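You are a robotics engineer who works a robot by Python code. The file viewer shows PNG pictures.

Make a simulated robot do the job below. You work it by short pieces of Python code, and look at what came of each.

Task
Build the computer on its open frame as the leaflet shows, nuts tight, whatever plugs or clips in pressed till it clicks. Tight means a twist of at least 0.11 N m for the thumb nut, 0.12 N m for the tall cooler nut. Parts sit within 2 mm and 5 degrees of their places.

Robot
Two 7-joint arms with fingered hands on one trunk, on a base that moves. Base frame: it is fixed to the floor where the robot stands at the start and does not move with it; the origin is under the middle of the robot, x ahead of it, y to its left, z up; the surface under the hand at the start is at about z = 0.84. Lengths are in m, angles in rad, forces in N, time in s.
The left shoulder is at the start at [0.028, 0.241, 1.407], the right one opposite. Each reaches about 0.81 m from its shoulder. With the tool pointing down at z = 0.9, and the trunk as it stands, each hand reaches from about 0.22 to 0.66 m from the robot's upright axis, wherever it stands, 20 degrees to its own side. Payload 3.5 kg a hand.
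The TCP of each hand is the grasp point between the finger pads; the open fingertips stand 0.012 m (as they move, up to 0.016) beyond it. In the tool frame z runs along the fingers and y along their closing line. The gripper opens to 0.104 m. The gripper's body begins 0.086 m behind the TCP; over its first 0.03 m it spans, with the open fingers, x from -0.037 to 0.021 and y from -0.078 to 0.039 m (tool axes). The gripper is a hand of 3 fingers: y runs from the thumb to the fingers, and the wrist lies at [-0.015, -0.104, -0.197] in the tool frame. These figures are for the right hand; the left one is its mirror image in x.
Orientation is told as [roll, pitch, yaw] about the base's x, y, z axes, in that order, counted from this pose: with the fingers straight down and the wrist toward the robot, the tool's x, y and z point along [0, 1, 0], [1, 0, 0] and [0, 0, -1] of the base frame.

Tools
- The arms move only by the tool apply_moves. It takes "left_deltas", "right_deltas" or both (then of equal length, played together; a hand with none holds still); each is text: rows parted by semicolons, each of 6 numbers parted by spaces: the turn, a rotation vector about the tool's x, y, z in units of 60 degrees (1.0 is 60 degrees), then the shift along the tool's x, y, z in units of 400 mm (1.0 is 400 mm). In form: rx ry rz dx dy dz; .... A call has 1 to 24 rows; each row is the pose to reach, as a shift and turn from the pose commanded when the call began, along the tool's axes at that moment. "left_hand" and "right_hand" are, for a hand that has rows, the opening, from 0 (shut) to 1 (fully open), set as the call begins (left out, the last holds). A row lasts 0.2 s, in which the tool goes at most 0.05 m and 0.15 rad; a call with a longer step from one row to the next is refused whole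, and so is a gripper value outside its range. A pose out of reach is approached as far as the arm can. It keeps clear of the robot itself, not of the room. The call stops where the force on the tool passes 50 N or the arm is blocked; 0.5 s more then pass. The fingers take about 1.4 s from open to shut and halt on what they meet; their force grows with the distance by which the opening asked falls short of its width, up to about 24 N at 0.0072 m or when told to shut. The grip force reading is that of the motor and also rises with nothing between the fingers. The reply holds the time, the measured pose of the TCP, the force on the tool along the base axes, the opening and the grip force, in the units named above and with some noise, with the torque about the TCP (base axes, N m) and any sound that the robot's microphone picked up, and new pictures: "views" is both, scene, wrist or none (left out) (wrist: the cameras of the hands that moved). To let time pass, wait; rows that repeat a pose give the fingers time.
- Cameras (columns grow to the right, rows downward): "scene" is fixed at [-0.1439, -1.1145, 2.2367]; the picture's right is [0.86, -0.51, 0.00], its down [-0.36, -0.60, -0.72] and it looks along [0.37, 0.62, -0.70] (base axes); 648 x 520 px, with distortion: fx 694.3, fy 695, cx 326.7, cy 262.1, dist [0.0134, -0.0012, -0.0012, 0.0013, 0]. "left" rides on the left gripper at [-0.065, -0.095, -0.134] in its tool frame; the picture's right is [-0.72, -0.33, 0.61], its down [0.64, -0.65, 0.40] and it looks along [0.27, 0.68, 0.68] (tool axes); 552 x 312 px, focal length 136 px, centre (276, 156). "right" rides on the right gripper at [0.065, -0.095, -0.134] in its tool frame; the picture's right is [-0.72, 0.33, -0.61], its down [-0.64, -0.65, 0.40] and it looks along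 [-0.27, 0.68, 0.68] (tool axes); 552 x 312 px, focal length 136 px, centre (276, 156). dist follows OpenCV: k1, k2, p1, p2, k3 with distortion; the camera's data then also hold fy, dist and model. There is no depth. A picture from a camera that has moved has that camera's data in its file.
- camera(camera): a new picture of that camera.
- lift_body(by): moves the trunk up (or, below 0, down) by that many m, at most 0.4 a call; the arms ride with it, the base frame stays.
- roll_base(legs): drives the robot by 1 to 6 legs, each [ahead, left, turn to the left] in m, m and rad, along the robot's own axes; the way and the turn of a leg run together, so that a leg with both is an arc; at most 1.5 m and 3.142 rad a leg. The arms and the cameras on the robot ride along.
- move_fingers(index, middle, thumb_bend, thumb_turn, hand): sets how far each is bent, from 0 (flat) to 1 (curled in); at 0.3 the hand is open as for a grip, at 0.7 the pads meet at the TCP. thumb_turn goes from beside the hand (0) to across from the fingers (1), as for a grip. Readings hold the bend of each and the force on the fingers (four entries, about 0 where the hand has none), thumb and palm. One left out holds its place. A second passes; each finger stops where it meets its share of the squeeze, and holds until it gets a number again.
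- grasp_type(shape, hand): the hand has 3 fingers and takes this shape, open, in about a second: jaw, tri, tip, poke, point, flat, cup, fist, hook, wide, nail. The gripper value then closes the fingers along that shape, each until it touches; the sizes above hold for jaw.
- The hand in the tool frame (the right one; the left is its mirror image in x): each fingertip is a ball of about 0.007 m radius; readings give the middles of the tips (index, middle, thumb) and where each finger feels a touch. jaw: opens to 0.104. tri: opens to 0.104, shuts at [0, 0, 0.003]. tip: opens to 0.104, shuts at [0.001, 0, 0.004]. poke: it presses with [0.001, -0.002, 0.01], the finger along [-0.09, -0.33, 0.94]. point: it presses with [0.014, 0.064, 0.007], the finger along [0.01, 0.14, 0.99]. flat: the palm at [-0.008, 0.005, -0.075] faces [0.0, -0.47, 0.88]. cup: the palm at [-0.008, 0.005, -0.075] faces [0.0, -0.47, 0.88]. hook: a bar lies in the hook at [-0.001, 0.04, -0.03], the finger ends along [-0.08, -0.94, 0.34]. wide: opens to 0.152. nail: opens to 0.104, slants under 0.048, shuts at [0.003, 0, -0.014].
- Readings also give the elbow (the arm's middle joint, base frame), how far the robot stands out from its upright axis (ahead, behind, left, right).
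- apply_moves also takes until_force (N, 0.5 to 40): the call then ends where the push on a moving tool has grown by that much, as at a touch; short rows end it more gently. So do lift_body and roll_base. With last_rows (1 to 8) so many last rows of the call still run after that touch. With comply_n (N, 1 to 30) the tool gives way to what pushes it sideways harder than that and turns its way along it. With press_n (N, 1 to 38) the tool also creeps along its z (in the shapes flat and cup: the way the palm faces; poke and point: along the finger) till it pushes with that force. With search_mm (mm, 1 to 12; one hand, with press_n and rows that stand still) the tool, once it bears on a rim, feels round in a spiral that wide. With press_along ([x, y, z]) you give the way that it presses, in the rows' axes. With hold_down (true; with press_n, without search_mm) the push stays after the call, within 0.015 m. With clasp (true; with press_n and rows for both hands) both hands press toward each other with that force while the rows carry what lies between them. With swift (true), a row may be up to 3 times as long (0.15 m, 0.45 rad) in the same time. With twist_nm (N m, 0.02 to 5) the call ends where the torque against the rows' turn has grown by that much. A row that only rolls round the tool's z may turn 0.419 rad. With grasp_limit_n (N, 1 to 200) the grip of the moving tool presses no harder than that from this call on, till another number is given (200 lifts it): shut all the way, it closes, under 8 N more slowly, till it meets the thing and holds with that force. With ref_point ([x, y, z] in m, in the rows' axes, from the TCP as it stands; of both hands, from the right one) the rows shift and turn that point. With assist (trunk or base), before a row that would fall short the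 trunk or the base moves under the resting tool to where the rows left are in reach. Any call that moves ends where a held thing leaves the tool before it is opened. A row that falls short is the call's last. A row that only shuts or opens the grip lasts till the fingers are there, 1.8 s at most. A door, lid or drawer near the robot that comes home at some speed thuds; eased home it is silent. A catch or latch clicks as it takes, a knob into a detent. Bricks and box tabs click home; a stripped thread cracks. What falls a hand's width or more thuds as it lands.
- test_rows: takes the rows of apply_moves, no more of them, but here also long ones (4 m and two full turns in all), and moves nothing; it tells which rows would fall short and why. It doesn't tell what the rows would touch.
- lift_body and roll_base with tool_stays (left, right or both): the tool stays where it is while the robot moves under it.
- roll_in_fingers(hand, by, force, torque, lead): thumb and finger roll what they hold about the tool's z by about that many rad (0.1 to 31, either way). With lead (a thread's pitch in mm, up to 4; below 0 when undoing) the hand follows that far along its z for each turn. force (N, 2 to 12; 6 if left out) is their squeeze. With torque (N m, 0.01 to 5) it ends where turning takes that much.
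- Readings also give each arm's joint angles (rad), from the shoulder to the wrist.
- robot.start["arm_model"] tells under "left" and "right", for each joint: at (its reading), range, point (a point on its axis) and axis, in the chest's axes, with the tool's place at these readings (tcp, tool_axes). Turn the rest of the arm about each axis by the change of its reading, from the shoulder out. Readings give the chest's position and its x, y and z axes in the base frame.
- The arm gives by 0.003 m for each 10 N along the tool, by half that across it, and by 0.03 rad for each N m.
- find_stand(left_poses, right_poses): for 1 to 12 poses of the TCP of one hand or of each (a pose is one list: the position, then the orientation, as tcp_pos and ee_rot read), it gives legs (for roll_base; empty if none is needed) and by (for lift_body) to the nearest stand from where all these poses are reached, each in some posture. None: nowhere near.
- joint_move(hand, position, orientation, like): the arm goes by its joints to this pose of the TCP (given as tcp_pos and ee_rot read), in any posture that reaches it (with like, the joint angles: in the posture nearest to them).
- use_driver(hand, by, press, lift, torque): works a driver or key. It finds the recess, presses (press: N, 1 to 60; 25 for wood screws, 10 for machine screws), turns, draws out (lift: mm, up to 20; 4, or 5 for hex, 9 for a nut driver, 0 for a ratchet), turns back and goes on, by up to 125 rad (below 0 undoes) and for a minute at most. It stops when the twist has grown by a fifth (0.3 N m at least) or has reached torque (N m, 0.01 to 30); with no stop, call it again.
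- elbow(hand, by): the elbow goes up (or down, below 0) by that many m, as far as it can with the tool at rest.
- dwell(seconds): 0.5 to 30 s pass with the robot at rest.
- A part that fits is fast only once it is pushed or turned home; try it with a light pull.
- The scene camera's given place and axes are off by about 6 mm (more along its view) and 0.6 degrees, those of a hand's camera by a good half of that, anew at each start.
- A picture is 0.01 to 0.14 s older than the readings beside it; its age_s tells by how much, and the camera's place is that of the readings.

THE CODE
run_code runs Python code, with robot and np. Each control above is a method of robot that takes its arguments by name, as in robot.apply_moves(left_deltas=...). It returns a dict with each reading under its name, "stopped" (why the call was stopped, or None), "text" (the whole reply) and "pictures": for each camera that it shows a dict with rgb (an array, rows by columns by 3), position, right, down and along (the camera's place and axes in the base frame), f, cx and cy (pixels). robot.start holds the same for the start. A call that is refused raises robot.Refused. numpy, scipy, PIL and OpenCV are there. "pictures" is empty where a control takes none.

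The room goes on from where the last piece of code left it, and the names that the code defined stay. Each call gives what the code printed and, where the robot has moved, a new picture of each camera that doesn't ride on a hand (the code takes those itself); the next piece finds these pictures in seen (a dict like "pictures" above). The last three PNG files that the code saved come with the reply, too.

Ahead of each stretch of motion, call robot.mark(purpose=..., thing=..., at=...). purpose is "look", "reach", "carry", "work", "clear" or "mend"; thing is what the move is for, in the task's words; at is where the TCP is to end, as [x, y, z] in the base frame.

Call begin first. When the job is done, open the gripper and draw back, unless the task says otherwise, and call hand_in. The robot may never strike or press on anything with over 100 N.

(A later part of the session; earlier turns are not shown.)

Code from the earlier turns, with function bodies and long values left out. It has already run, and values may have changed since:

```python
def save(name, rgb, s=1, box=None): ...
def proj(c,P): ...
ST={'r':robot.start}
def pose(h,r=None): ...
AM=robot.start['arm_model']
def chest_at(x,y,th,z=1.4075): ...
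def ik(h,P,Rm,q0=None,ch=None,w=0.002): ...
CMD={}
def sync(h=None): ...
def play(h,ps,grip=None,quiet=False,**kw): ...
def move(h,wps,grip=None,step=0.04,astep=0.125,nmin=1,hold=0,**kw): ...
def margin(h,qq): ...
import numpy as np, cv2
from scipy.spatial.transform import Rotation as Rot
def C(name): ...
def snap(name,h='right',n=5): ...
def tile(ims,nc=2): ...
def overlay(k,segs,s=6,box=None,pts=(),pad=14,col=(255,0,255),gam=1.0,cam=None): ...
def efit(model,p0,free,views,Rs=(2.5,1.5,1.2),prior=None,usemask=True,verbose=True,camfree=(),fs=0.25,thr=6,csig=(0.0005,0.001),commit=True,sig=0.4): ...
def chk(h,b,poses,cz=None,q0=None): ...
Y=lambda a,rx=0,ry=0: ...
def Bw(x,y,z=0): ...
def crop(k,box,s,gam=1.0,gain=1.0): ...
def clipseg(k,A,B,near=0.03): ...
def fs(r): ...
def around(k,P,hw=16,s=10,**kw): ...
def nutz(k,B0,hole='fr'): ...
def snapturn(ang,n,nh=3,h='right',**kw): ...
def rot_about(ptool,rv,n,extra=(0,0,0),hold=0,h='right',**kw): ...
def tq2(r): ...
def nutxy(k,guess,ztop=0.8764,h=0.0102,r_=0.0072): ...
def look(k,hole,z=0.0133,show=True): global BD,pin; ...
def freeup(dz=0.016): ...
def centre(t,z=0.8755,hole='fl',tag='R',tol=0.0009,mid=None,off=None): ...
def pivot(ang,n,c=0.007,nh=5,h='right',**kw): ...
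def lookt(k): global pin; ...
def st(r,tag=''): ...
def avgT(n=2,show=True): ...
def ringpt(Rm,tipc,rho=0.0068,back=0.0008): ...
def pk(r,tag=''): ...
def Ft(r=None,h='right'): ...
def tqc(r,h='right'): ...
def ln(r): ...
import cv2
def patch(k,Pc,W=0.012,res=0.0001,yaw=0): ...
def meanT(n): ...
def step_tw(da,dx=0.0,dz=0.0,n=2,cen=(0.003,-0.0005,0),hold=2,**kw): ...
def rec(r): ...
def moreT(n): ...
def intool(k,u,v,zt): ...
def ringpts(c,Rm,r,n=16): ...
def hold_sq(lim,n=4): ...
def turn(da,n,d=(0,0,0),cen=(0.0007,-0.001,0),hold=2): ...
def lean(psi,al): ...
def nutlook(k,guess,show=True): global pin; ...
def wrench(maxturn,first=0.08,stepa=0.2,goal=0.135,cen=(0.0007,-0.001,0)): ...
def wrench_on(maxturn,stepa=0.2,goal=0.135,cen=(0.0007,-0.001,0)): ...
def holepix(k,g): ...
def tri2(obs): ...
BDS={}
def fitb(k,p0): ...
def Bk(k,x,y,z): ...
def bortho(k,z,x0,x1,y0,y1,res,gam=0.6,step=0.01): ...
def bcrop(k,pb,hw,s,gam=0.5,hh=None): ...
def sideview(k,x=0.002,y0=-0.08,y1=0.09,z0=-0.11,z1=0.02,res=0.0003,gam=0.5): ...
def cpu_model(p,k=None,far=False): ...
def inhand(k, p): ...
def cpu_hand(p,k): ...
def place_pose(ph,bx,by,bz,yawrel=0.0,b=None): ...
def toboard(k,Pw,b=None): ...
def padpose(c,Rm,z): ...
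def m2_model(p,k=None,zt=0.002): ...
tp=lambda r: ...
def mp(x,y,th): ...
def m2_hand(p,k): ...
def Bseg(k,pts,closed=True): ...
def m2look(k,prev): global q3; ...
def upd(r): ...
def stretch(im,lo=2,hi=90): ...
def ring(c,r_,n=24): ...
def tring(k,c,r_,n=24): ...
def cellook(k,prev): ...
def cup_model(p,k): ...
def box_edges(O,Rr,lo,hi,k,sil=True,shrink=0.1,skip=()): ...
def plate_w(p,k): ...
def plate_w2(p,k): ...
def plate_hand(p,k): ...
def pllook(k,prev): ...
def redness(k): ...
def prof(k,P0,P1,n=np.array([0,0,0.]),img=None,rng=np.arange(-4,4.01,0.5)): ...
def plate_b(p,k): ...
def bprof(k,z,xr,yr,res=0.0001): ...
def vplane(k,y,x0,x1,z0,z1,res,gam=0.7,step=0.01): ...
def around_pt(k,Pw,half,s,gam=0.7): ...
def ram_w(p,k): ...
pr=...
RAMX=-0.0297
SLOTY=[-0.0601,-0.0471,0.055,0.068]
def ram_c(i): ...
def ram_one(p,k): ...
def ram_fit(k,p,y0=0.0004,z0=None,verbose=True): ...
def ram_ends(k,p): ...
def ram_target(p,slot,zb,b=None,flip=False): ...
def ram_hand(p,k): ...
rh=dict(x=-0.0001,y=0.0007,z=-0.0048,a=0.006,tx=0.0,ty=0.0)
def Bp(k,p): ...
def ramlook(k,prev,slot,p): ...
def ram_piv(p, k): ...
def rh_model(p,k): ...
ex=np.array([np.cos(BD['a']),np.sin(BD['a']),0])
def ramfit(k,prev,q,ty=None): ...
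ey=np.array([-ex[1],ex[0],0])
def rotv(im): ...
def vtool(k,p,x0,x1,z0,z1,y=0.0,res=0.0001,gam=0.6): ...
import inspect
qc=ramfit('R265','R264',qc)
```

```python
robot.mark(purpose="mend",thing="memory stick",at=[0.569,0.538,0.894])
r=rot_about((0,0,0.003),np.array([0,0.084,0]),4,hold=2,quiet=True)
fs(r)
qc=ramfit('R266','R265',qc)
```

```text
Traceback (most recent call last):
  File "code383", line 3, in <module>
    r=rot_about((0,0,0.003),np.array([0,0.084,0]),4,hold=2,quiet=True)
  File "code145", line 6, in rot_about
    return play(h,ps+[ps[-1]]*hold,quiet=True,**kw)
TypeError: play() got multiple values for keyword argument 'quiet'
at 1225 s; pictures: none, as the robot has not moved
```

```python
r=rot_about((0,0,0.003),np.array([0,0.084,0]),4,hold=2)
fs(r)
qc=ramfit('R266','R265',qc)
```

```text
tips [[1.3, 9.3, 3.5], [-7.9, -1.9, -59.0], [1.1, -7.0, 2.9]] T [0.0, -0.01, -0.03] touch [[1.0, 5.7, 3.0], None, [1.2, -1.9, 2.1]]
n 60 med px 0.237 x=0.0001(0.2) z=-0.0078(0.2) ty=-0.0487(5.1)
[[-95.8 -59.5   4.4]
 [ 37.  -59.6  10.8]]
at 1226 s; pictures: scene, b.png
```

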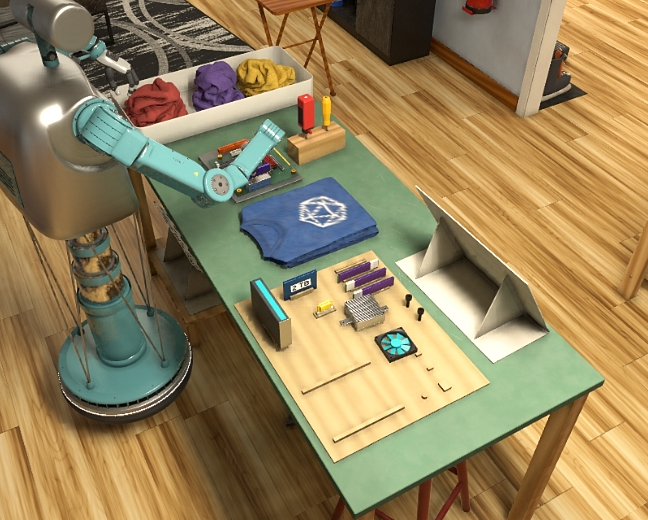

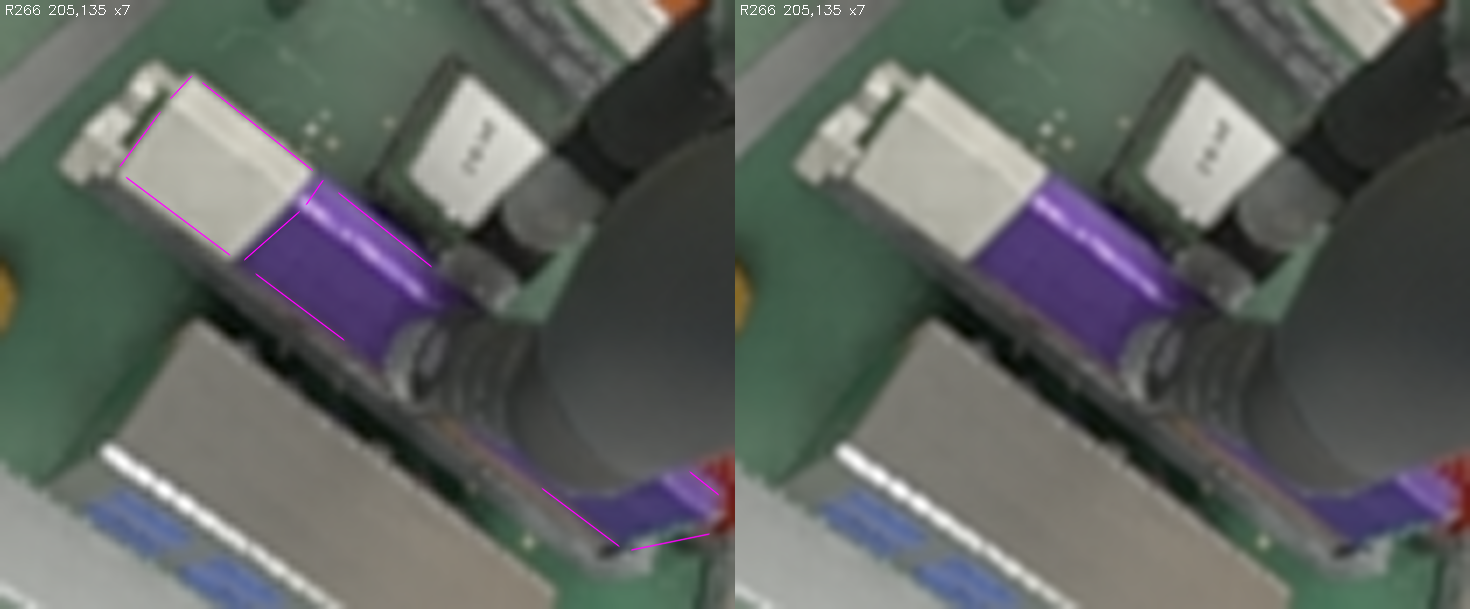

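```python
print(ST['r']['right_mean force'], pose('right')[0])
robot.mark(purpose="mend",thing="memory stick",at=list(Bw(0.015,-0.0601,0.058)))
P,Rm=CMD['right']
r=move('right',[(P+np.array([0,0,0.0075]),Rm)],nmin=2,hold=1,quiet=True)
print(r['right_wrist_force'],r['right_tcp_pos'])
sync('right')
P,Rm=CMD['right']
Pt=P+ex*0.044; Pt[2]=0.9225
r=play('right',[(P,Rm),(P+np.array([0,0,0.006]),Rm),(P+np.array([0,0,0.016])+ex*0.012,Rm),(Pt-ex*0.012,Rm),(Pt,Rm)],grip=0.18,quiet=True)
print(r['right_wrist_force'],r['right_tcp_pos'],r['stopped']); fs(r)
snap('R267'); fitb('R267',BDS['R266'])
save('a.png',crop('R267',(190,110,340,240),8,gam=0.7))
```

```text
[-2.02, 0.2, 13.14] [0.5692 0.5384 0.8967]
[0.5, 1.2, 0.2] [0.5696, 0.5378, 0.8976]
[-0.2, -0.4, 0.1] [0.6141, 0.5382, 0.9229] None
   tips [[1.4, 17.2, 4.4], [-10.3, -3.1, -47.5], [0.2, -17.2, 3.3]] T [-0.01, 0.03, 0.0] touch []
at 1229 s; pictures: scene, a.png
```

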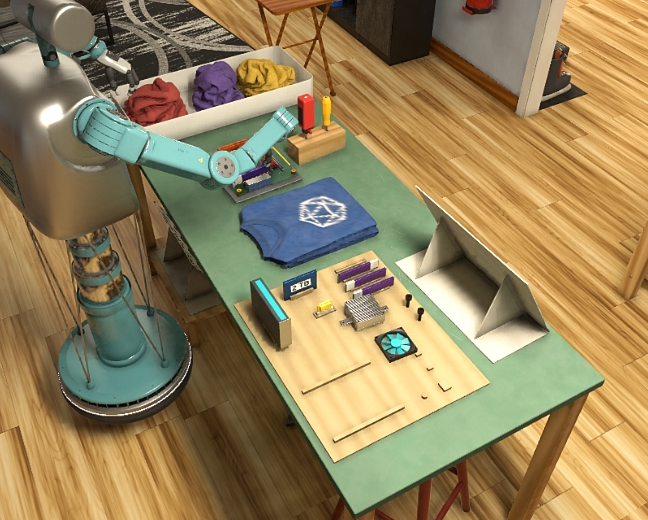

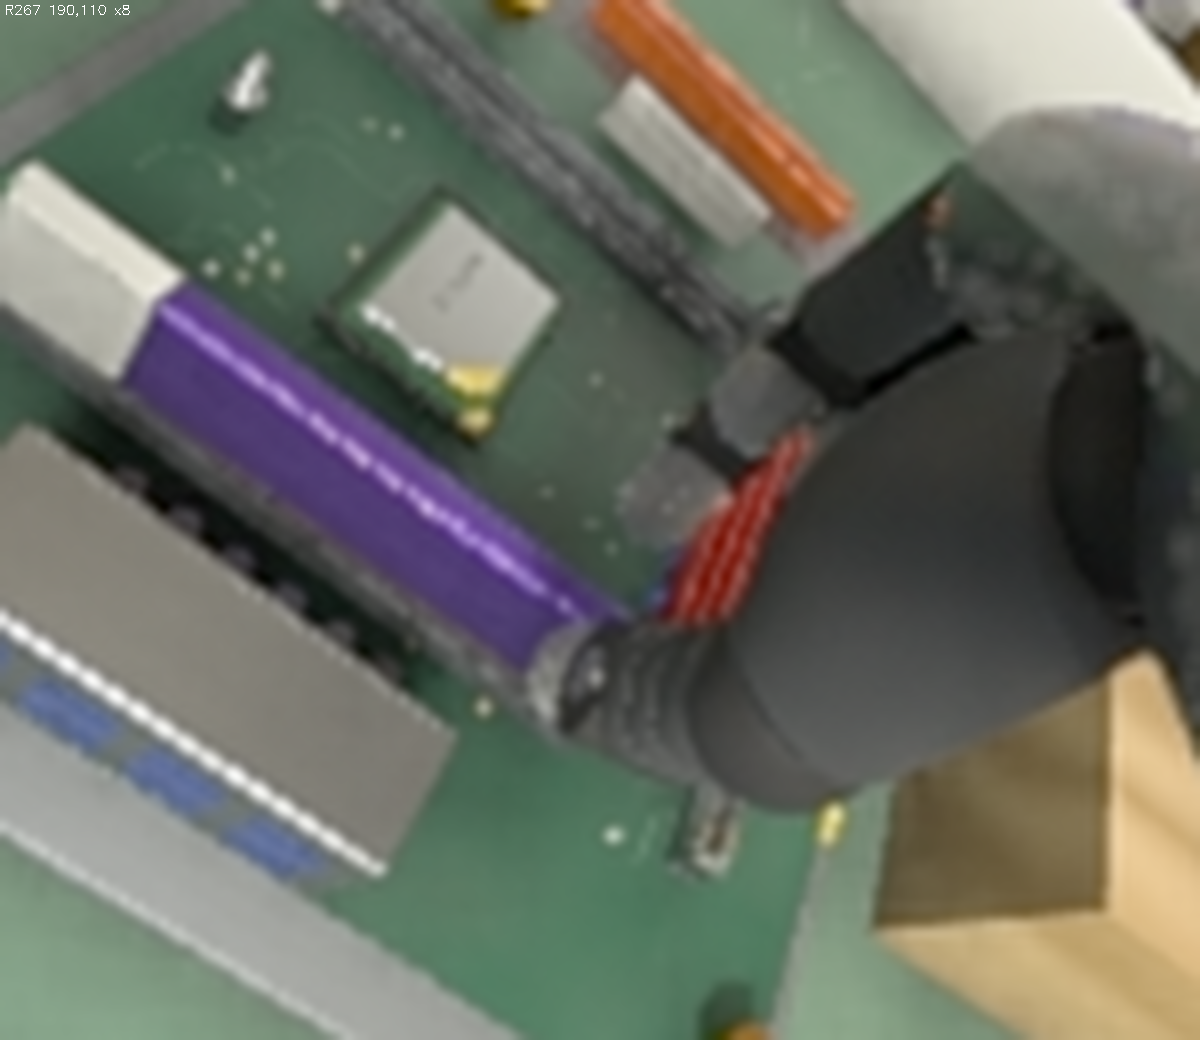

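```python
def bplane(k,y,x0,x1,z0,z1,res,gam=0.7,step=0.01):
    xs=np.arange(x0,x1,res); zs=np.arange(z1,z0,-res)
    X,Z=np.meshgrid(xs,zs)
    O=Bp(k,(0,0,0)); A=np.array([Bp(k,(1,0,0))-O,Bp(k,(0,1,0))-O,Bp(k,(0,0,1))-O])
    Pw=np.stack([X,np.full_like(X,y),Z],-1).reshape(-1,3)@A+O
    u=proj(C(k),Pw).reshape(X.shape+(2,)).astype(np.float32)
    im=cv2.remap(np.asarray(C(k)['rgb']).astype(np.float32),u[...,0],u[...,1],cv2.INTER_CUBIC)
    im=(255*np.clip(im/255,0,1)**gam).astype(np.uint8).copy()
    for x in np.arange(np.ceil(x0/step)*step,x1,step):
        i=int((x-x0)/res); cv2.putText(im,str(int(round(x*1000))),(i-10,12),0,0.4,(255,255,0),1)
        for z in np.arange(np.ceil(z0/step)*step,z1,step):
            j=int((z1-z)/res); cv2.circle(im,(i,j),1,(255,0,0),-1)
    for z in np.arange(np.ceil(z0/step)*step,z1,step):
        cv2.putText(im,str(int(round(z*1000))),(0,int((z1-z)/res)+4),0,0.4,(255,255,0),1)
    return im
try:
    ims=[bplane(k,-0.0636,-0.11,0.05,-0.005,0.055,0.000125) for k in ('R266','R267')]
    save('a.png',tile(ims,1))
except Exception as e:
    import traceback; traceback.print_exc()
    print(type(C('R267')), C('R267').keys())
print(BDS['R267'])
```

```text
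{'x': np.float64(0.5991680284928562), 'y': np.float64(0.5994605448883049), 'z': np.float64(0.863205544229612), 'a': np.float64(0.021128630190103893), 'rx': np.float64(0.00029926980329985086), 'ry': np.float64(0.0008830054090594684), 'hx': np.float64(0.10988255612983232), 'hy': np.float64(0.11004804520959553), 'sx': np.float64(-0.02989126938107994), 'sy': np.float64(0.003789602603426843), 'gx': np.float64(0.017666074696904354), 'gy': np.float64(0.02132603379683024), 'gz': np.float64(0.0039333283410443), 'dx': np.float64(0.005314879001465102), 'dy': np.float64(0.006208545455990839), 'bx': 0.0567, 'by': 0.0722, 'bz': np.float64(0.002886022315225125), 'br': 0.0116, 'th': 0.0}
at 1229 s; pictures: a.png
```

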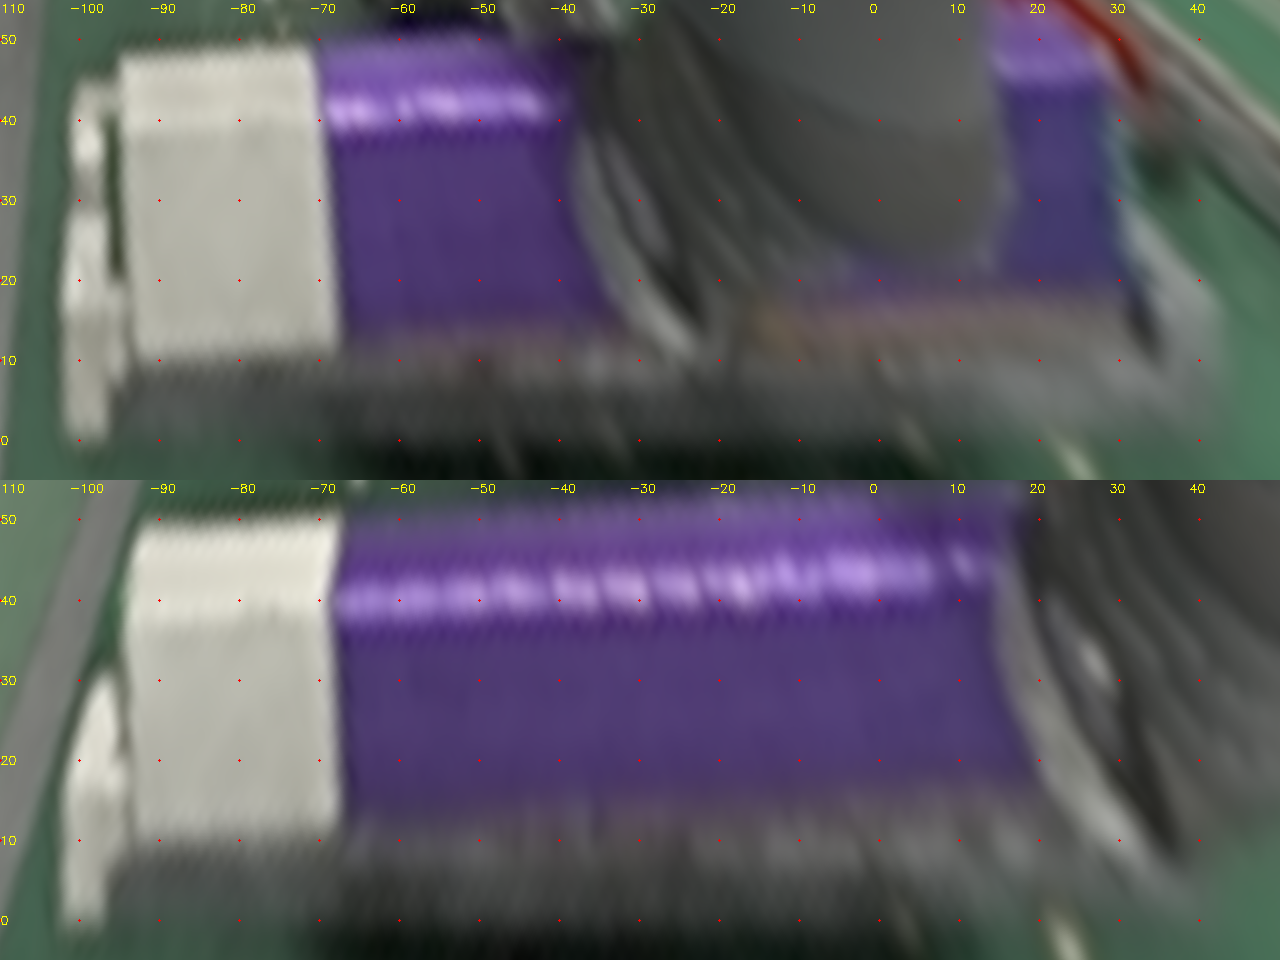

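```python
P,Rm=CMD['right']
print(toboard('R267',pose('right')[0]))
robot.mark(purpose="work",thing="memory stick",at=list(Bw(0.014,-0.0605,0.046)))
P1=P+ey*0.001
r=move('right',[(P1+np.array([0,0,-0.003]),Rm)],grip=0.0,nmin=3,quiet=True)
fs(r); print(r['right_tcp_pos'],r['right_wrist_force'])
r=move('right',[(P1+np.array([0,0,-0.027]),Rm)],step=0.003,until_force=16,quiet=True)
fs(r); print(r['right_tcp_pos'],r['right_wrist_force'],r['stopped'])
snap('R268'); fitb('R268',BDS['R267'])
save('a.png',tile([bplane(k,-0.0636,-0.11,0.05,-0.005,0.055,0.000125) for k in ('R267','R268')],1))
```

```text
[ 0.0136 -0.0616  0.0597]
   tips [[0.8, 7.0, 4.6], [-10.3, -3.1, -47.5], [-0.7, -6.7, 5.0]] T [-0.01, 0.01, 0.03] touch []
[0.6133, 0.5383, 0.9192] [-0.7, -0.7, 0.0]
   *** heard: snap
   tips [[1.8, 2.7, 3.7], [-9.5, -2.4, -57.8], [-6.0, -1.0, 2.2]] T [0.02, -0.01, 0.01] touch []
[0.615, 0.5392, 0.9072] [1.3, 0.2, 2.8] stopped in row 8 (right hand): the force on the tool changed by as much as was asked; the commanded pose now lies on the row's line, as far along as the tool got
at 1232 s; pictures: scene, a.png
```

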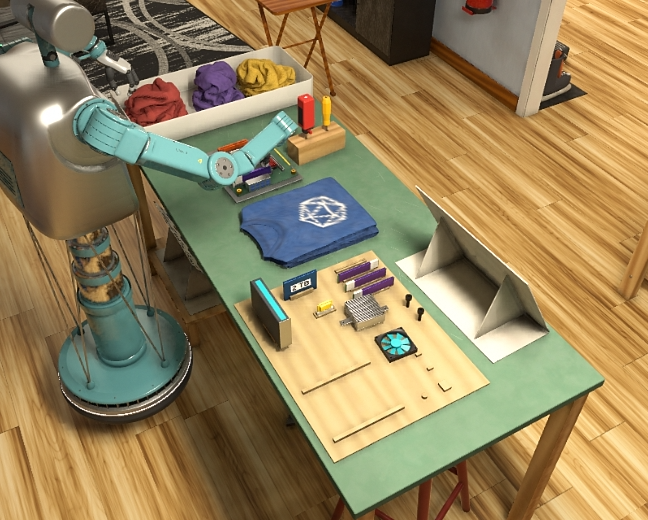

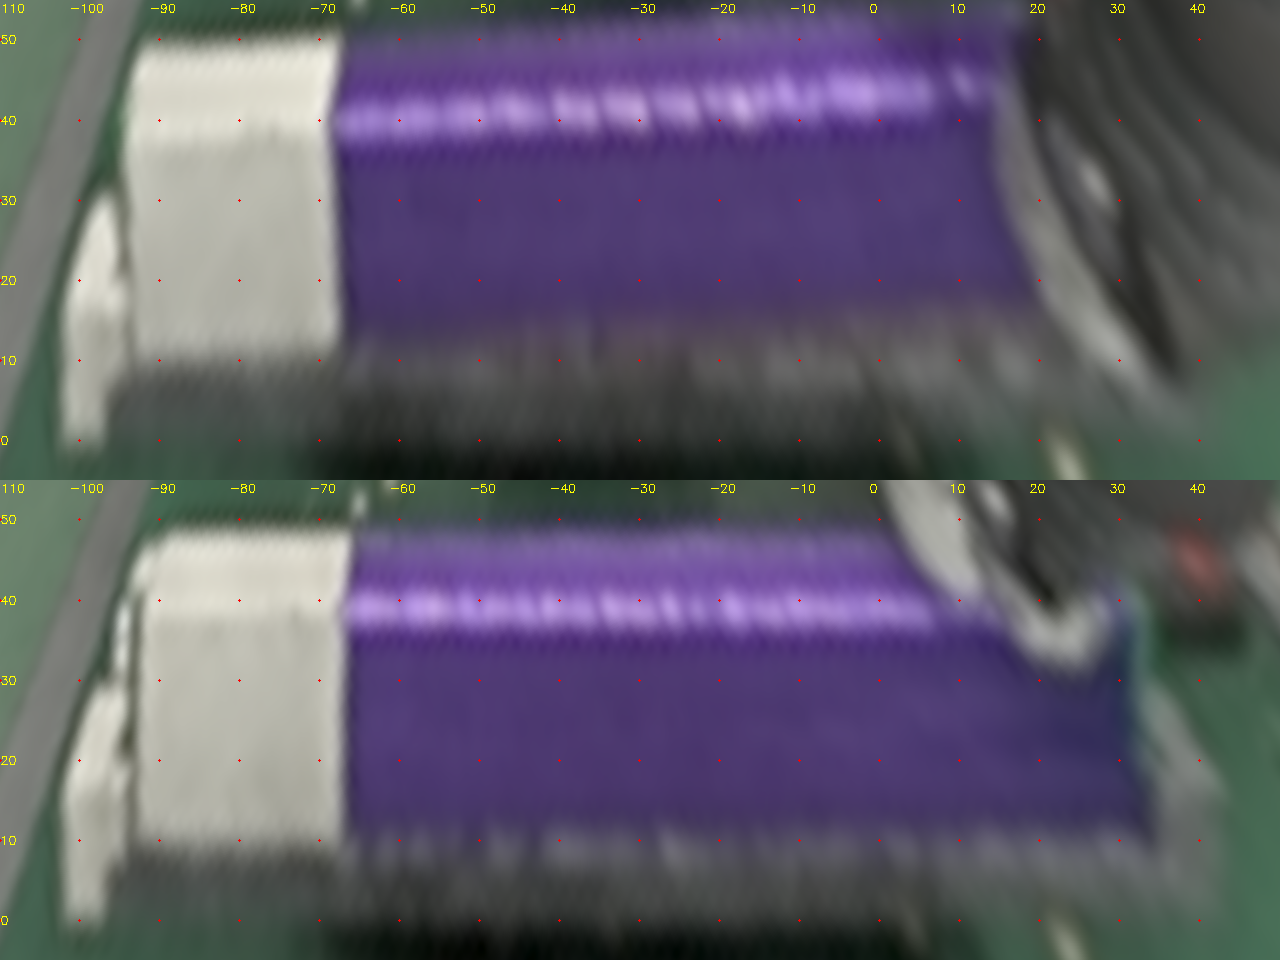

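```python
import dis
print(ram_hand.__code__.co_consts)
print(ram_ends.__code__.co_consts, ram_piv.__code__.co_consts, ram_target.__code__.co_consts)
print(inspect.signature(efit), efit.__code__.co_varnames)
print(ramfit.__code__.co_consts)
print(type(ram_hand(rh,'R266')), {k:np.shape(v) for k,v in ram_hand(rh,'R266').items()})
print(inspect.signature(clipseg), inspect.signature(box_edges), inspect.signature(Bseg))
print(ST['r']['text'][-1500:])
```

```text
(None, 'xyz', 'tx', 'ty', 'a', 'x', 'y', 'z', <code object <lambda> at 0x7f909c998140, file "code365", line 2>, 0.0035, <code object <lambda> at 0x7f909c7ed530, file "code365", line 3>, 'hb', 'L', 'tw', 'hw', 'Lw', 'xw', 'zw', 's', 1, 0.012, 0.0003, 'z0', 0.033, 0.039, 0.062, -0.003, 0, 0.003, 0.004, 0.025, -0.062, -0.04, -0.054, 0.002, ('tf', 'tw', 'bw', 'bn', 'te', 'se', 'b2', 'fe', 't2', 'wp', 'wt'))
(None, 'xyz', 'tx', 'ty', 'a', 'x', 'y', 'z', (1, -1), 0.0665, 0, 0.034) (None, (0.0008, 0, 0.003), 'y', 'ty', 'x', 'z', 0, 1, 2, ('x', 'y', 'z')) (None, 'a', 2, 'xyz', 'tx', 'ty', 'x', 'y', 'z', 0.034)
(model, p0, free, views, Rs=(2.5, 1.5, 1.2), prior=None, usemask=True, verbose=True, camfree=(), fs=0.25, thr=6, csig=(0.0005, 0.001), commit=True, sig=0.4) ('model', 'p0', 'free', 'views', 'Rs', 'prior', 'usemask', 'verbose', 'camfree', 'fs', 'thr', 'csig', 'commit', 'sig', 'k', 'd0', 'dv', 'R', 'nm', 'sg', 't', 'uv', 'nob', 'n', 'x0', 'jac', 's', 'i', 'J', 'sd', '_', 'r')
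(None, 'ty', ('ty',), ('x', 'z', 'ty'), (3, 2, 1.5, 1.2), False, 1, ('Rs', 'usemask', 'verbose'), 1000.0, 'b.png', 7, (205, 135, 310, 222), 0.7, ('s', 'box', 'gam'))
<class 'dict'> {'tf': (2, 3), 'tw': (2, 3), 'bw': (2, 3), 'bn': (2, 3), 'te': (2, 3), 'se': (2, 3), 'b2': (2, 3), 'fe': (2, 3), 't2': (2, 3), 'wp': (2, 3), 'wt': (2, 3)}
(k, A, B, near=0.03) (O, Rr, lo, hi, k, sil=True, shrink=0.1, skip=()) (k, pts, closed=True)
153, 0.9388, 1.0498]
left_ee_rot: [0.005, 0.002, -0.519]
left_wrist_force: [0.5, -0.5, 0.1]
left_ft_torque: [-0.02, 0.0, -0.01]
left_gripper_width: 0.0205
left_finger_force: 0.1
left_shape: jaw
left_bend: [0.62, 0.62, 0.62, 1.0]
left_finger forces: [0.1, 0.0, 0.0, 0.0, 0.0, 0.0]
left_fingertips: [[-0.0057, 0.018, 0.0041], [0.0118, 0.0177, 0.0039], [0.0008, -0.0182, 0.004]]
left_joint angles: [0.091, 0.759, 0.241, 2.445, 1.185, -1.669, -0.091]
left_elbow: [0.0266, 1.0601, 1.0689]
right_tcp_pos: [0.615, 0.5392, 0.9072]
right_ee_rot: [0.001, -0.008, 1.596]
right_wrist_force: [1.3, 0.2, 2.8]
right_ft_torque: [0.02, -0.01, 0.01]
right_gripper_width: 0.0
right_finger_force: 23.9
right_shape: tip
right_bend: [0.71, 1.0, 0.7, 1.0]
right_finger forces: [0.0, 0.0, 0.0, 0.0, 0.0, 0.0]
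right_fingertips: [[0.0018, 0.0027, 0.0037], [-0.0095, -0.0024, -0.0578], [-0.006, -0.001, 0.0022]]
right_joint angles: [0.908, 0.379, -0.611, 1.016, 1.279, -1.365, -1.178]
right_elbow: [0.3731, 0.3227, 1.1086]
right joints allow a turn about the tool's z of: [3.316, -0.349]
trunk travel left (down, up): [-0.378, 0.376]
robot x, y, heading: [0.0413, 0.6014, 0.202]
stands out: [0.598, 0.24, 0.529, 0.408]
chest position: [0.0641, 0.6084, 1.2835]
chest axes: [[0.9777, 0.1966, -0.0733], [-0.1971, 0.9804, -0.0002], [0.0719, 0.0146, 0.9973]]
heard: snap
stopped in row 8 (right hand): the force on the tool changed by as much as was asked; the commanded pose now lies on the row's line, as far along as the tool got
at 1232 s; pictures: none, as the robot has not moved
```

```python
def ram_slot(p,k):
    D=Rot.from_euler('xyz',[p['tx'],p['ty'],p.get('a',0)]).as_matrix()
    O=np.array([p['x'],p['y'],p['zt']]); t=0.0034; hb=p['hb']; L=0.064
    W=lambda x,y,z: Bp(k,O+D@np.array([x,y,z]))
    xm=p.get('xm',0.025)
    d={'tf':(W(-0.060,t,0),W(xm,t,0)),
       'tw':(W(-0.061,-t,0),W(-0.040,-t,0)),
       'bw':(W(-0.061,-t,-hb),W(-0.040,-t,-hb)),
       'bn':(W(-0.034,-t,-hb),W(xm+0.01,-t,-hb)),
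       'wp':(W(p['xw'],-t,-0.002),W(p['xw'],-t,-hb+0.002)),
       'wt':(W(p['xw'],-t+0.0005,0),W(p['xw'],t-0.0005,0))}
    return {n:np.array(v) for n,v in d.items()}
def slotfit(k,slot,zt=0.037,ty=0.0,xm=0.025,free=('x','zt','ty')):
    p=dict(x=RAMX,y=SLOTY[slot],zt=zt,tx=0.0,ty=ty,hb=0.027,xw=-0.037,xm=xm)
    p=efit(ram_slot,p,free,[k],Rs=(3,2,1.5,1.2),usemask=False,verbose=1)
    print('top at ends',round(1e3*(p['zt']+p['ty']*0.0665),1),round(1e3*(p['zt']-p['ty']*0.0665),1))
    return p
pa=slotfit('R267',0,0.041,-0.05)
pb=slotfit('R268',0)
save('a.png',tile([overlay('R267',ram_slot(pa,'R267'),s=6,gam=0.7),overlay('R268',ram_slot(pb,'R268'),s=6,gam=0.7)]))
```

```text
n 78 med px 0.124 x=-0.0323(0.2) zt=0.0415(0.2) ty=-0.0646(5.1)
top at ends 37.2 45.8
n 88 med px 0.149 x=-0.0304(0.2) zt=0.0381(0.1) ty=-0.0002(4.1)
top at ends 38.1 38.2
at 1232 s; pictures: a.png
```

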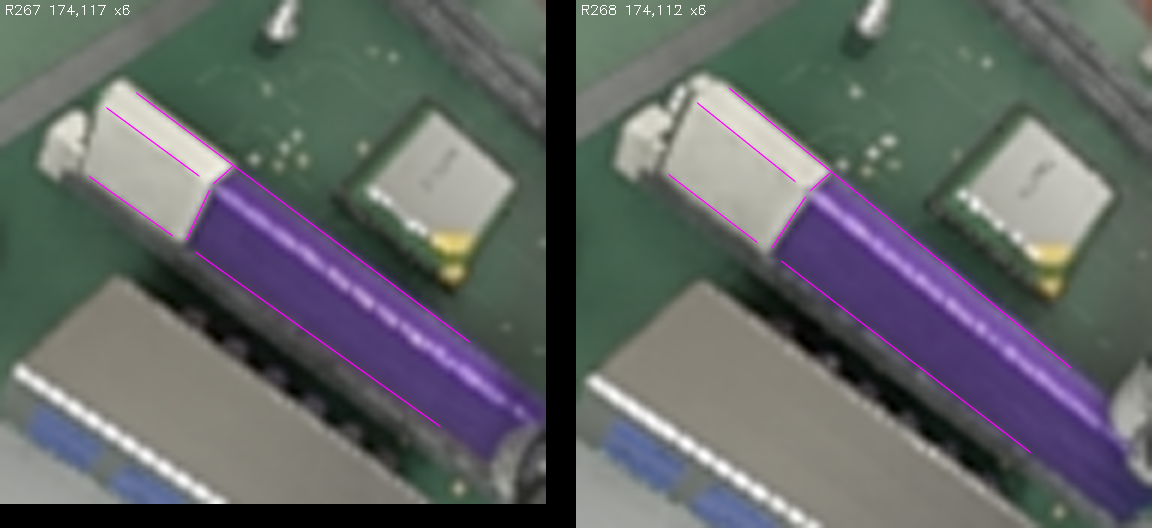

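```python
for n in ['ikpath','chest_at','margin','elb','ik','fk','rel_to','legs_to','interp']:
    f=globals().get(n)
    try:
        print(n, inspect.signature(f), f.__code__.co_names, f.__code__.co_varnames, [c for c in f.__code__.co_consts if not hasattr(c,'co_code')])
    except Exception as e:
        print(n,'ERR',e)
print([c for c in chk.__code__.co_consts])
am=robot.start['arm_model']['right']
print(am)
chk('right',(0.06,0.2,0.15),[(ram_c(2)+np.array([0,0,0.05]),Y(1.55)),(ram_c(2),Y(1.55))])
```

```text
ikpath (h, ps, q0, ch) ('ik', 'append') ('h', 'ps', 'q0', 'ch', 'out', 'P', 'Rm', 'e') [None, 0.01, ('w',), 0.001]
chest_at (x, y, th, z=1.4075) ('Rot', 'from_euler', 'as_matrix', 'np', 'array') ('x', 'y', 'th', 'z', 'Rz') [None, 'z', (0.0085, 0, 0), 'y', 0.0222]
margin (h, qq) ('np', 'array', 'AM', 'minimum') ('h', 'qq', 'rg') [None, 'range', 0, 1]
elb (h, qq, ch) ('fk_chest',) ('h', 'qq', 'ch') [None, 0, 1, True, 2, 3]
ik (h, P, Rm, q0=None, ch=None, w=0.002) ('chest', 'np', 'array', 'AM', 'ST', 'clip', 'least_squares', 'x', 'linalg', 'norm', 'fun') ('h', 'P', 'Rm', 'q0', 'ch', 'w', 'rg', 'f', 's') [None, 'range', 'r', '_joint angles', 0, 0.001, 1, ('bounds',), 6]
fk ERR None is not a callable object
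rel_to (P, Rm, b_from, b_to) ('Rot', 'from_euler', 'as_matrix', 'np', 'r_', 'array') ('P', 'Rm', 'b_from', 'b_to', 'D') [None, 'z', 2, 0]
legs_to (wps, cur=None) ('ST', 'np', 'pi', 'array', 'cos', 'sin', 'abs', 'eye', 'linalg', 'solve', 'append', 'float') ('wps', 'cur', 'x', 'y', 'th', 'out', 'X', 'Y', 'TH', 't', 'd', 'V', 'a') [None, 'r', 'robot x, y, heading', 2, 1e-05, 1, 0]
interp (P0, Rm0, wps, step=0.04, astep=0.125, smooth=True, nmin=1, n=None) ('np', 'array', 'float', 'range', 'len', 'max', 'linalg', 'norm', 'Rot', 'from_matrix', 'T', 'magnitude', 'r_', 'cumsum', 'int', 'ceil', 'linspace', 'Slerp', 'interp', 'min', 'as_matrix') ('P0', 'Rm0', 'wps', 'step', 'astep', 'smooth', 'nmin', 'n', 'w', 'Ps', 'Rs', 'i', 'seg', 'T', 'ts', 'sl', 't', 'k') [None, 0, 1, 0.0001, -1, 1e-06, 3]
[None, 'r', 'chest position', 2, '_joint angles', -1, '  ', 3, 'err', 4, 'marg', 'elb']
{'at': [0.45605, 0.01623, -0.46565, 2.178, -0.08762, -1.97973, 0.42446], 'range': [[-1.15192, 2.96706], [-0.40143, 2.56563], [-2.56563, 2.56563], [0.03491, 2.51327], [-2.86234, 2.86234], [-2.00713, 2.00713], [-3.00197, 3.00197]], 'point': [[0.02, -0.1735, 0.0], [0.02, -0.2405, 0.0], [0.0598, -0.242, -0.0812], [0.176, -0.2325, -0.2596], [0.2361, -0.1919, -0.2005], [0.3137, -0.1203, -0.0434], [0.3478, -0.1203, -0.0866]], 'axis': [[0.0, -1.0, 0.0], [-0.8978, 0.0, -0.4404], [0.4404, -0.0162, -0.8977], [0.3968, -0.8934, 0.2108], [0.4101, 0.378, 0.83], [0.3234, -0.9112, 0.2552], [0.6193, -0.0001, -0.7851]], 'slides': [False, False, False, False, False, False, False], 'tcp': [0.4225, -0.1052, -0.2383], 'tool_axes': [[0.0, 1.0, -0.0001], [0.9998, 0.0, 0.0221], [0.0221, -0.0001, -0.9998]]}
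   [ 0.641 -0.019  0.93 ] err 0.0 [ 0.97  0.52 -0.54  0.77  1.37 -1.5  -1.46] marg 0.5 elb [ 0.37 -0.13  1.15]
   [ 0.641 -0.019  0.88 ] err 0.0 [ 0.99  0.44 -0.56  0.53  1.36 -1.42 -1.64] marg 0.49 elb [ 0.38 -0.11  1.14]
at 1232 s; pictures: none, as the robot has not moved
```

```python
import time
rng=np.random.default_rng(0)
rg=np.array(AM['right']['range'])
def bestik(h,P,Rm,ch,n=6,q0s=()):
    best=None
    rgh=np.array(AM[h]['range'])
    for i in range(n):
        q0=np.array(q0s[i]) if i<len(q0s) else rgh[:,0]+(rgh[:,1]-rgh[:,0])*(0.2+0.6*rng.random(7))
        qq,e=ik(h,P,Rm,q0=q0,ch=ch,w=0.0005)[:2]
        m=margin(h,qq).min()
        sc=(e>0.001, e if e>0.001 else -m)
        if best is None or sc<best[0]: best=(sc,qq,e,m)
    return best[1:]
t0=time.time()
Pt=ram_c(1)
qs=[[0.5,0.1,-0.4,1.5,-1.0,-1.5,1.9],[0.8,0.3,0.3,0.8,-1.3,-1.3,1.5],[0.9,0.2,-0.2,0.8,-0.5,-1.5,2.5]]
for cz in (1.2,1.28):
  for th in (-0.3,-0.6,-0.9,-1.2):
    for by in (0.1,0.25,0.4):
        out=[]
        for al in (0,0.25):
            Rm=Rot.from_rotvec([0,-al,0]).as_matrix()@Y(-1.59)
            qq,e,m=bestik('right',Pt,Rm,chest_at(0.07,by,th,cz),3,qs)
            out.append((round(e,3),round(m,2)))
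        print(cz,th,by,out,np.round(qq,2))
print(time.time()-t0)
```

```text
1.2 -0.3 0.1 [(np.float64(0.065), np.float64(0.0)), (np.float64(0.04), np.float64(0.0))] [ 1.3  -0.4  -1.57  0.62  0.7  -1.57  2.42]
1.2 -0.3 0.25 [(np.float64(0.028), np.float64(0.0)), (np.float64(0.0), np.float64(0.0))] [ 1.15 -0.4  -0.53  0.39 -0.36 -1.52  1.97]
1.2 -0.3 0.4 [(np.float64(0.022), np.float64(0.16)), (np.float64(0.0), np.float64(0.28))] [ 1.07 -0.12 -0.4   0.62 -0.37 -1.46  1.71]
1.2 -0.6 0.1 [(np.float64(0.124), np.float64(0.0)), (np.float64(0.099), np.float64(0.0))] [ 1.23 -0.4  -1.57  0.92  0.58 -1.42  2.4 ]
1.2 -0.6 0.25 [(np.float64(0.08), np.float64(0.0)), (np.float64(0.051), np.float64(0.0))] [ 1.3  -0.4  -1.57  0.59  0.63 -1.34  2.18]
1.2 -0.6 0.4 [(np.float64(0.071), np.float64(0.0)), (np.float64(0.041), np.float64(0.0))] [ 1.27 -0.4  -0.92  0.2   0.06 -1.11  1.83]
1.2 -0.9 0.1 [(np.float64(0.185), np.float64(0.0)), (np.float64(0.16), np.float64(0.0))] [ 1.08 -0.4  -1.57  1.15  0.38 -1.24  2.31]
1.2 -0.9 0.25 [(np.float64(0.141), np.float64(0.0)), (np.float64(0.113), np.float64(0.0))] [ 1.21 -0.4  -1.57  0.88  0.49 -1.18  2.17]
1.2 -0.9 0.4 [(np.float64(0.126), np.float64(0.0)), (np.float64(0.097), np.float64(0.0))] [ 1.28 -0.4  -1.57  0.54  0.57 -0.99  1.97]
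1.2 -1.2 0.1 [(np.float64(0.24), np.float64(0.0)), (np.float64(0.214), np.float64(0.0))] [ 0.76 -0.4  -1.57  1.31  0.03 -1.08  2.12]
1.2 -1.2 0.25 [(np.float64(0.204), np.float64(0.0)), (np.float64(0.177), np.float64(0.0))] [ 1.05 -0.4  -1.57  1.11  0.3  -1.01  2.09]
1.2 -1.2 0.4 [(np.float64(0.191), np.float64(0.0)), (np.float64(0.165), np.float64(0.0))] [ 1.19 -0.4  -1.57  0.84  0.42 -0.86  1.98]
1.28 -0.3 0.1 [(np.float64(0.076), np.float64(0.0)), (np.float64(0.053), np.float64(0.0))] [ 1.14 -0.4  -1.57  0.54  0.56 -1.41  2.45]
1.28 -0.3 0.25 [(np.float64(0.043), np.float64(0.0)), (np.float64(0.015), np.float64(0.0))] [ 1.1  -0.4  -0.7   0.2  -0.25 -1.27  2.11]
1.28 -0.3 0.4 [(np.float64(0.037), np.float64(0.16)), (np.float64(0.008), np.float64(0.15))] [ 1.12 -0.25  0.35  0.2  -1.15 -1.07  1.83]
1.28 -0.6 0.1 [(np.float64(0.133), np.float64(0.0)), (np.float64(0.109), np.float64(0.0))] [ 1.05 -0.4  -1.57  0.82  0.4  -1.29  2.4 ]
1.28 -0.6 0.25 [(np.float64(0.092), np.float64(0.0)), (np.float64(0.065), np.float64(0.0))] [ 1.14 -0.4  -1.57  0.51  0.49 -1.18  2.22]
1.28 -0.6 0.4 [(np.float64(0.086), np.float64(0.0)), (np.float64(0.059), np.float64(0.0))] [ 1.1  -0.4  -0.53  0.2  -0.41 -0.95  1.87]
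1.28 -0.9 0.1 [(np.float64(0.19), np.float64(0.0)), (np.float64(0.166), np.float64(0.0))] [ 0.88 -0.4  -1.57  1.04  0.18 -1.13  2.29]
1.28 -0.9 0.25 [(np.float64(0.151), np.float64(0.0)), (np.float64(0.124), np.float64(0.0))] [ 1.04 -0.4  -1.57  0.79  0.33 -1.06  2.18]
1.28 -0.9 0.4 [(np.float64(0.14), np.float64(0.0)), (np.float64(0.114), np.float64(0.0))] [ 1.14 -0.4  -1.57  0.47  0.44 -0.86  2.02]
1.28 -1.2 0.1 [(np.float64(0.241), np.float64(0.0)), (np.float64(0.215), np.float64(0.0))] [ 0.58 -0.4  -1.57  1.18 -0.14 -0.98  2.11]
1.28 -1.2 0.25 [(np.float64(0.211), np.float64(0.0)), (np.float64(0.185), np.float64(0.0))] [ 0.87 -0.4  -1.57  1.    0.12 -0.92  2.09]
1.28 -1.2 0.4 [(np.float64(0.203), np.float64(0.0)), (np.float64(0.179), np.float64(0.0))] [ 1.04 -0.4  -1.57  0.76  0.27 -0.78  2.  ]
43.13681221008301
at 1232 s; pictures: none, as the robot has not moved
```

```python
t0=time.time()
qs=[[1.0,-0.1,-0.4,0.7,-0.4,-1.5,1.8],[1.0,0.1,0.4,0.7,-1.2,-1.3,1.8]]
for cz in (1.2,1.28):
  for th in (0.0,0.2,0.4):
    for by in (0.3,0.4,0.5):
        out=[]
        for al in (0,0.12):
            Rm=Rot.from_rotvec([0,-al,0]).as_matrix()@Y(-1.59)
            qq,e,m=bestik('right',Pt,Rm,chest_at(0.06,by,th,cz),2,qs)
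            out.append((float(round(e,3)),float(round(m,2))))
        print(cz,th,by,out,np.round(qq,2))
print(time.time()-t0)
```

```text
1.2 0.0 0.3 [(0.0, 0.14), (0.0, 0.14)] [ 0.89  0.03 -0.33  1.01 -0.4  -1.87  1.7 ]
1.2 0.0 0.4 [(0.0, 0.29), (0.0, 0.25)] [ 0.9  -0.15  0.42  1.04 -1.02 -1.53  1.28]
1.2 0.0 0.5 [(0.0, 0.5), (0.0, 0.45)] [ 0.97  0.05  0.5   0.9  -0.93 -1.41  1.19]
1.2 0.2 0.3 [(0.0, 0.22), (0.0, 0.18)] [ 0.76 -0.22  0.44  1.35 -1.1  -1.68  1.28]
1.2 0.2 0.4 [(0.0, 0.34), (0.0, 0.37)] [ 0.75 -0.04  0.54  1.36 -0.97 -1.61  1.14]
1.2 0.2 0.5 [(0.0, 0.45), (0.0, 0.49)] [ 0.78  0.17  0.63  1.24 -0.84 -1.51  1.05]
1.2 0.4 0.3 [(0.0, 0.23), (0.0, 0.28)] [ 0.65 -0.12  0.59  1.61 -1.07 -1.72  1.16]
1.2 0.4 0.4 [(0.0, 0.29), (0.0, 0.35)] [ 0.62  0.07  0.72  1.59 -0.92 -1.66  1.03]
1.2 0.4 0.5 [(0.0, 0.4), (0.0, 0.44)] [ 0.62  0.28  0.84  1.45 -0.77 -1.57  0.94]
1.28 0.0 0.3 [(0.0, 0.35), (0.0, 0.37)] [ 0.87  0.   -0.34  0.77 -0.4  -1.64  1.84]
1.28 0.0 0.4 [(0.0, 0.44), (0.0, 0.46)] [ 0.84  0.18 -0.28  0.8  -0.33 -1.54  1.71]
1.28 0.0 0.5 [(0.006, 0.16), (0.0, 0.56)] [ 0.93  0.32 -0.24  0.6  -0.26 -1.34  1.6 ]
1.28 0.2 0.3 [(0.0, 0.25), (0.0, 0.21)] [ 0.69 -0.19  0.47  1.17 -1.06 -1.52  1.45]
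1.28 0.2 0.4 [(0.0, 0.42), (0.0, 0.38)] [ 0.68 -0.02  0.56  1.18 -0.93 -1.44  1.31]
1.28 0.2 0.5 [(0.0, 0.62), (0.0, 0.58)] [ 0.71  0.18  0.65  1.04 -0.82 -1.33  1.21]
1.28 0.4 0.3 [(0.0, 0.33), (0.0, 0.29)] [ 0.55 -0.12  0.62  1.45 -1.   -1.56  1.34]
1.28 0.4 0.4 [(0.0, 0.45), (0.0, 0.46)] [ 0.53  0.06  0.74  1.43 -0.86 -1.49  1.2 ]
1.28 0.4 0.5 [(0.0, 0.56), (0.0, 0.62)] [ 0.52  0.27  0.85  1.28 -0.73 -1.39  1.1 ]
12.287290573120117
at 1232 s; pictures: none, as the robot has not moved
```

```python
save('c.png',crop('R268',(235,150,315,215),13,gam=0.6))
sync('right')
P,Rm=CMD['right']
robot.mark(purpose="clear",thing="memory stick",at=[0.585,0.515,0.945])
r=move('right',[(P+np.array([0,0,0.015]),Rm),(np.array([0.585,0.515,0.945]),Y(1.35))],grip=0.17,quiet=True)
fs(r); print(r['right_tcp_pos'],r['stopped'])
snap('R269'); fitb('R269',BDS['R268'])
p=dict(x=RAMX,y=SLOTY[0],zt=0.037,tx=0.0,ty=0.0,hb=0.027,xw=-0.037,xm=0.025)
p=efit(ram_slot,p,('x','y','zt','ty','hb'),['R268','R269'],Rs=(3,2,1.5,1.2),usemask=False,verbose=1)
save('a.png',tile([overlay('R269',ram_slot(p,'R269'),s=7,gam=0.7,pad=25),overlay('R268',ram_slot(p,'R268'),s=6,gam=0.7)]))
save('b.png',bplane('R269',-0.0636,-0.11,0.05,-0.005,0.055,0.000125))
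```

```text
tips [[-0.2, 15.7, 4.0], [-8.9, -3.6, -48.8], [0.4, -16.7, 2.7]] T [0.0, 0.0, 0.01] touch []
[0.5826, 0.5163, 0.9442] None
n 154 med px 0.136 x=-0.0307(0.2) y=-0.0599(0.5) zt=0.0381(0.7) ty=-0.0077(3.7) hb=0.0281(0.3)
at 1234 s; pictures: scene, c.png, a.png, b.png
```

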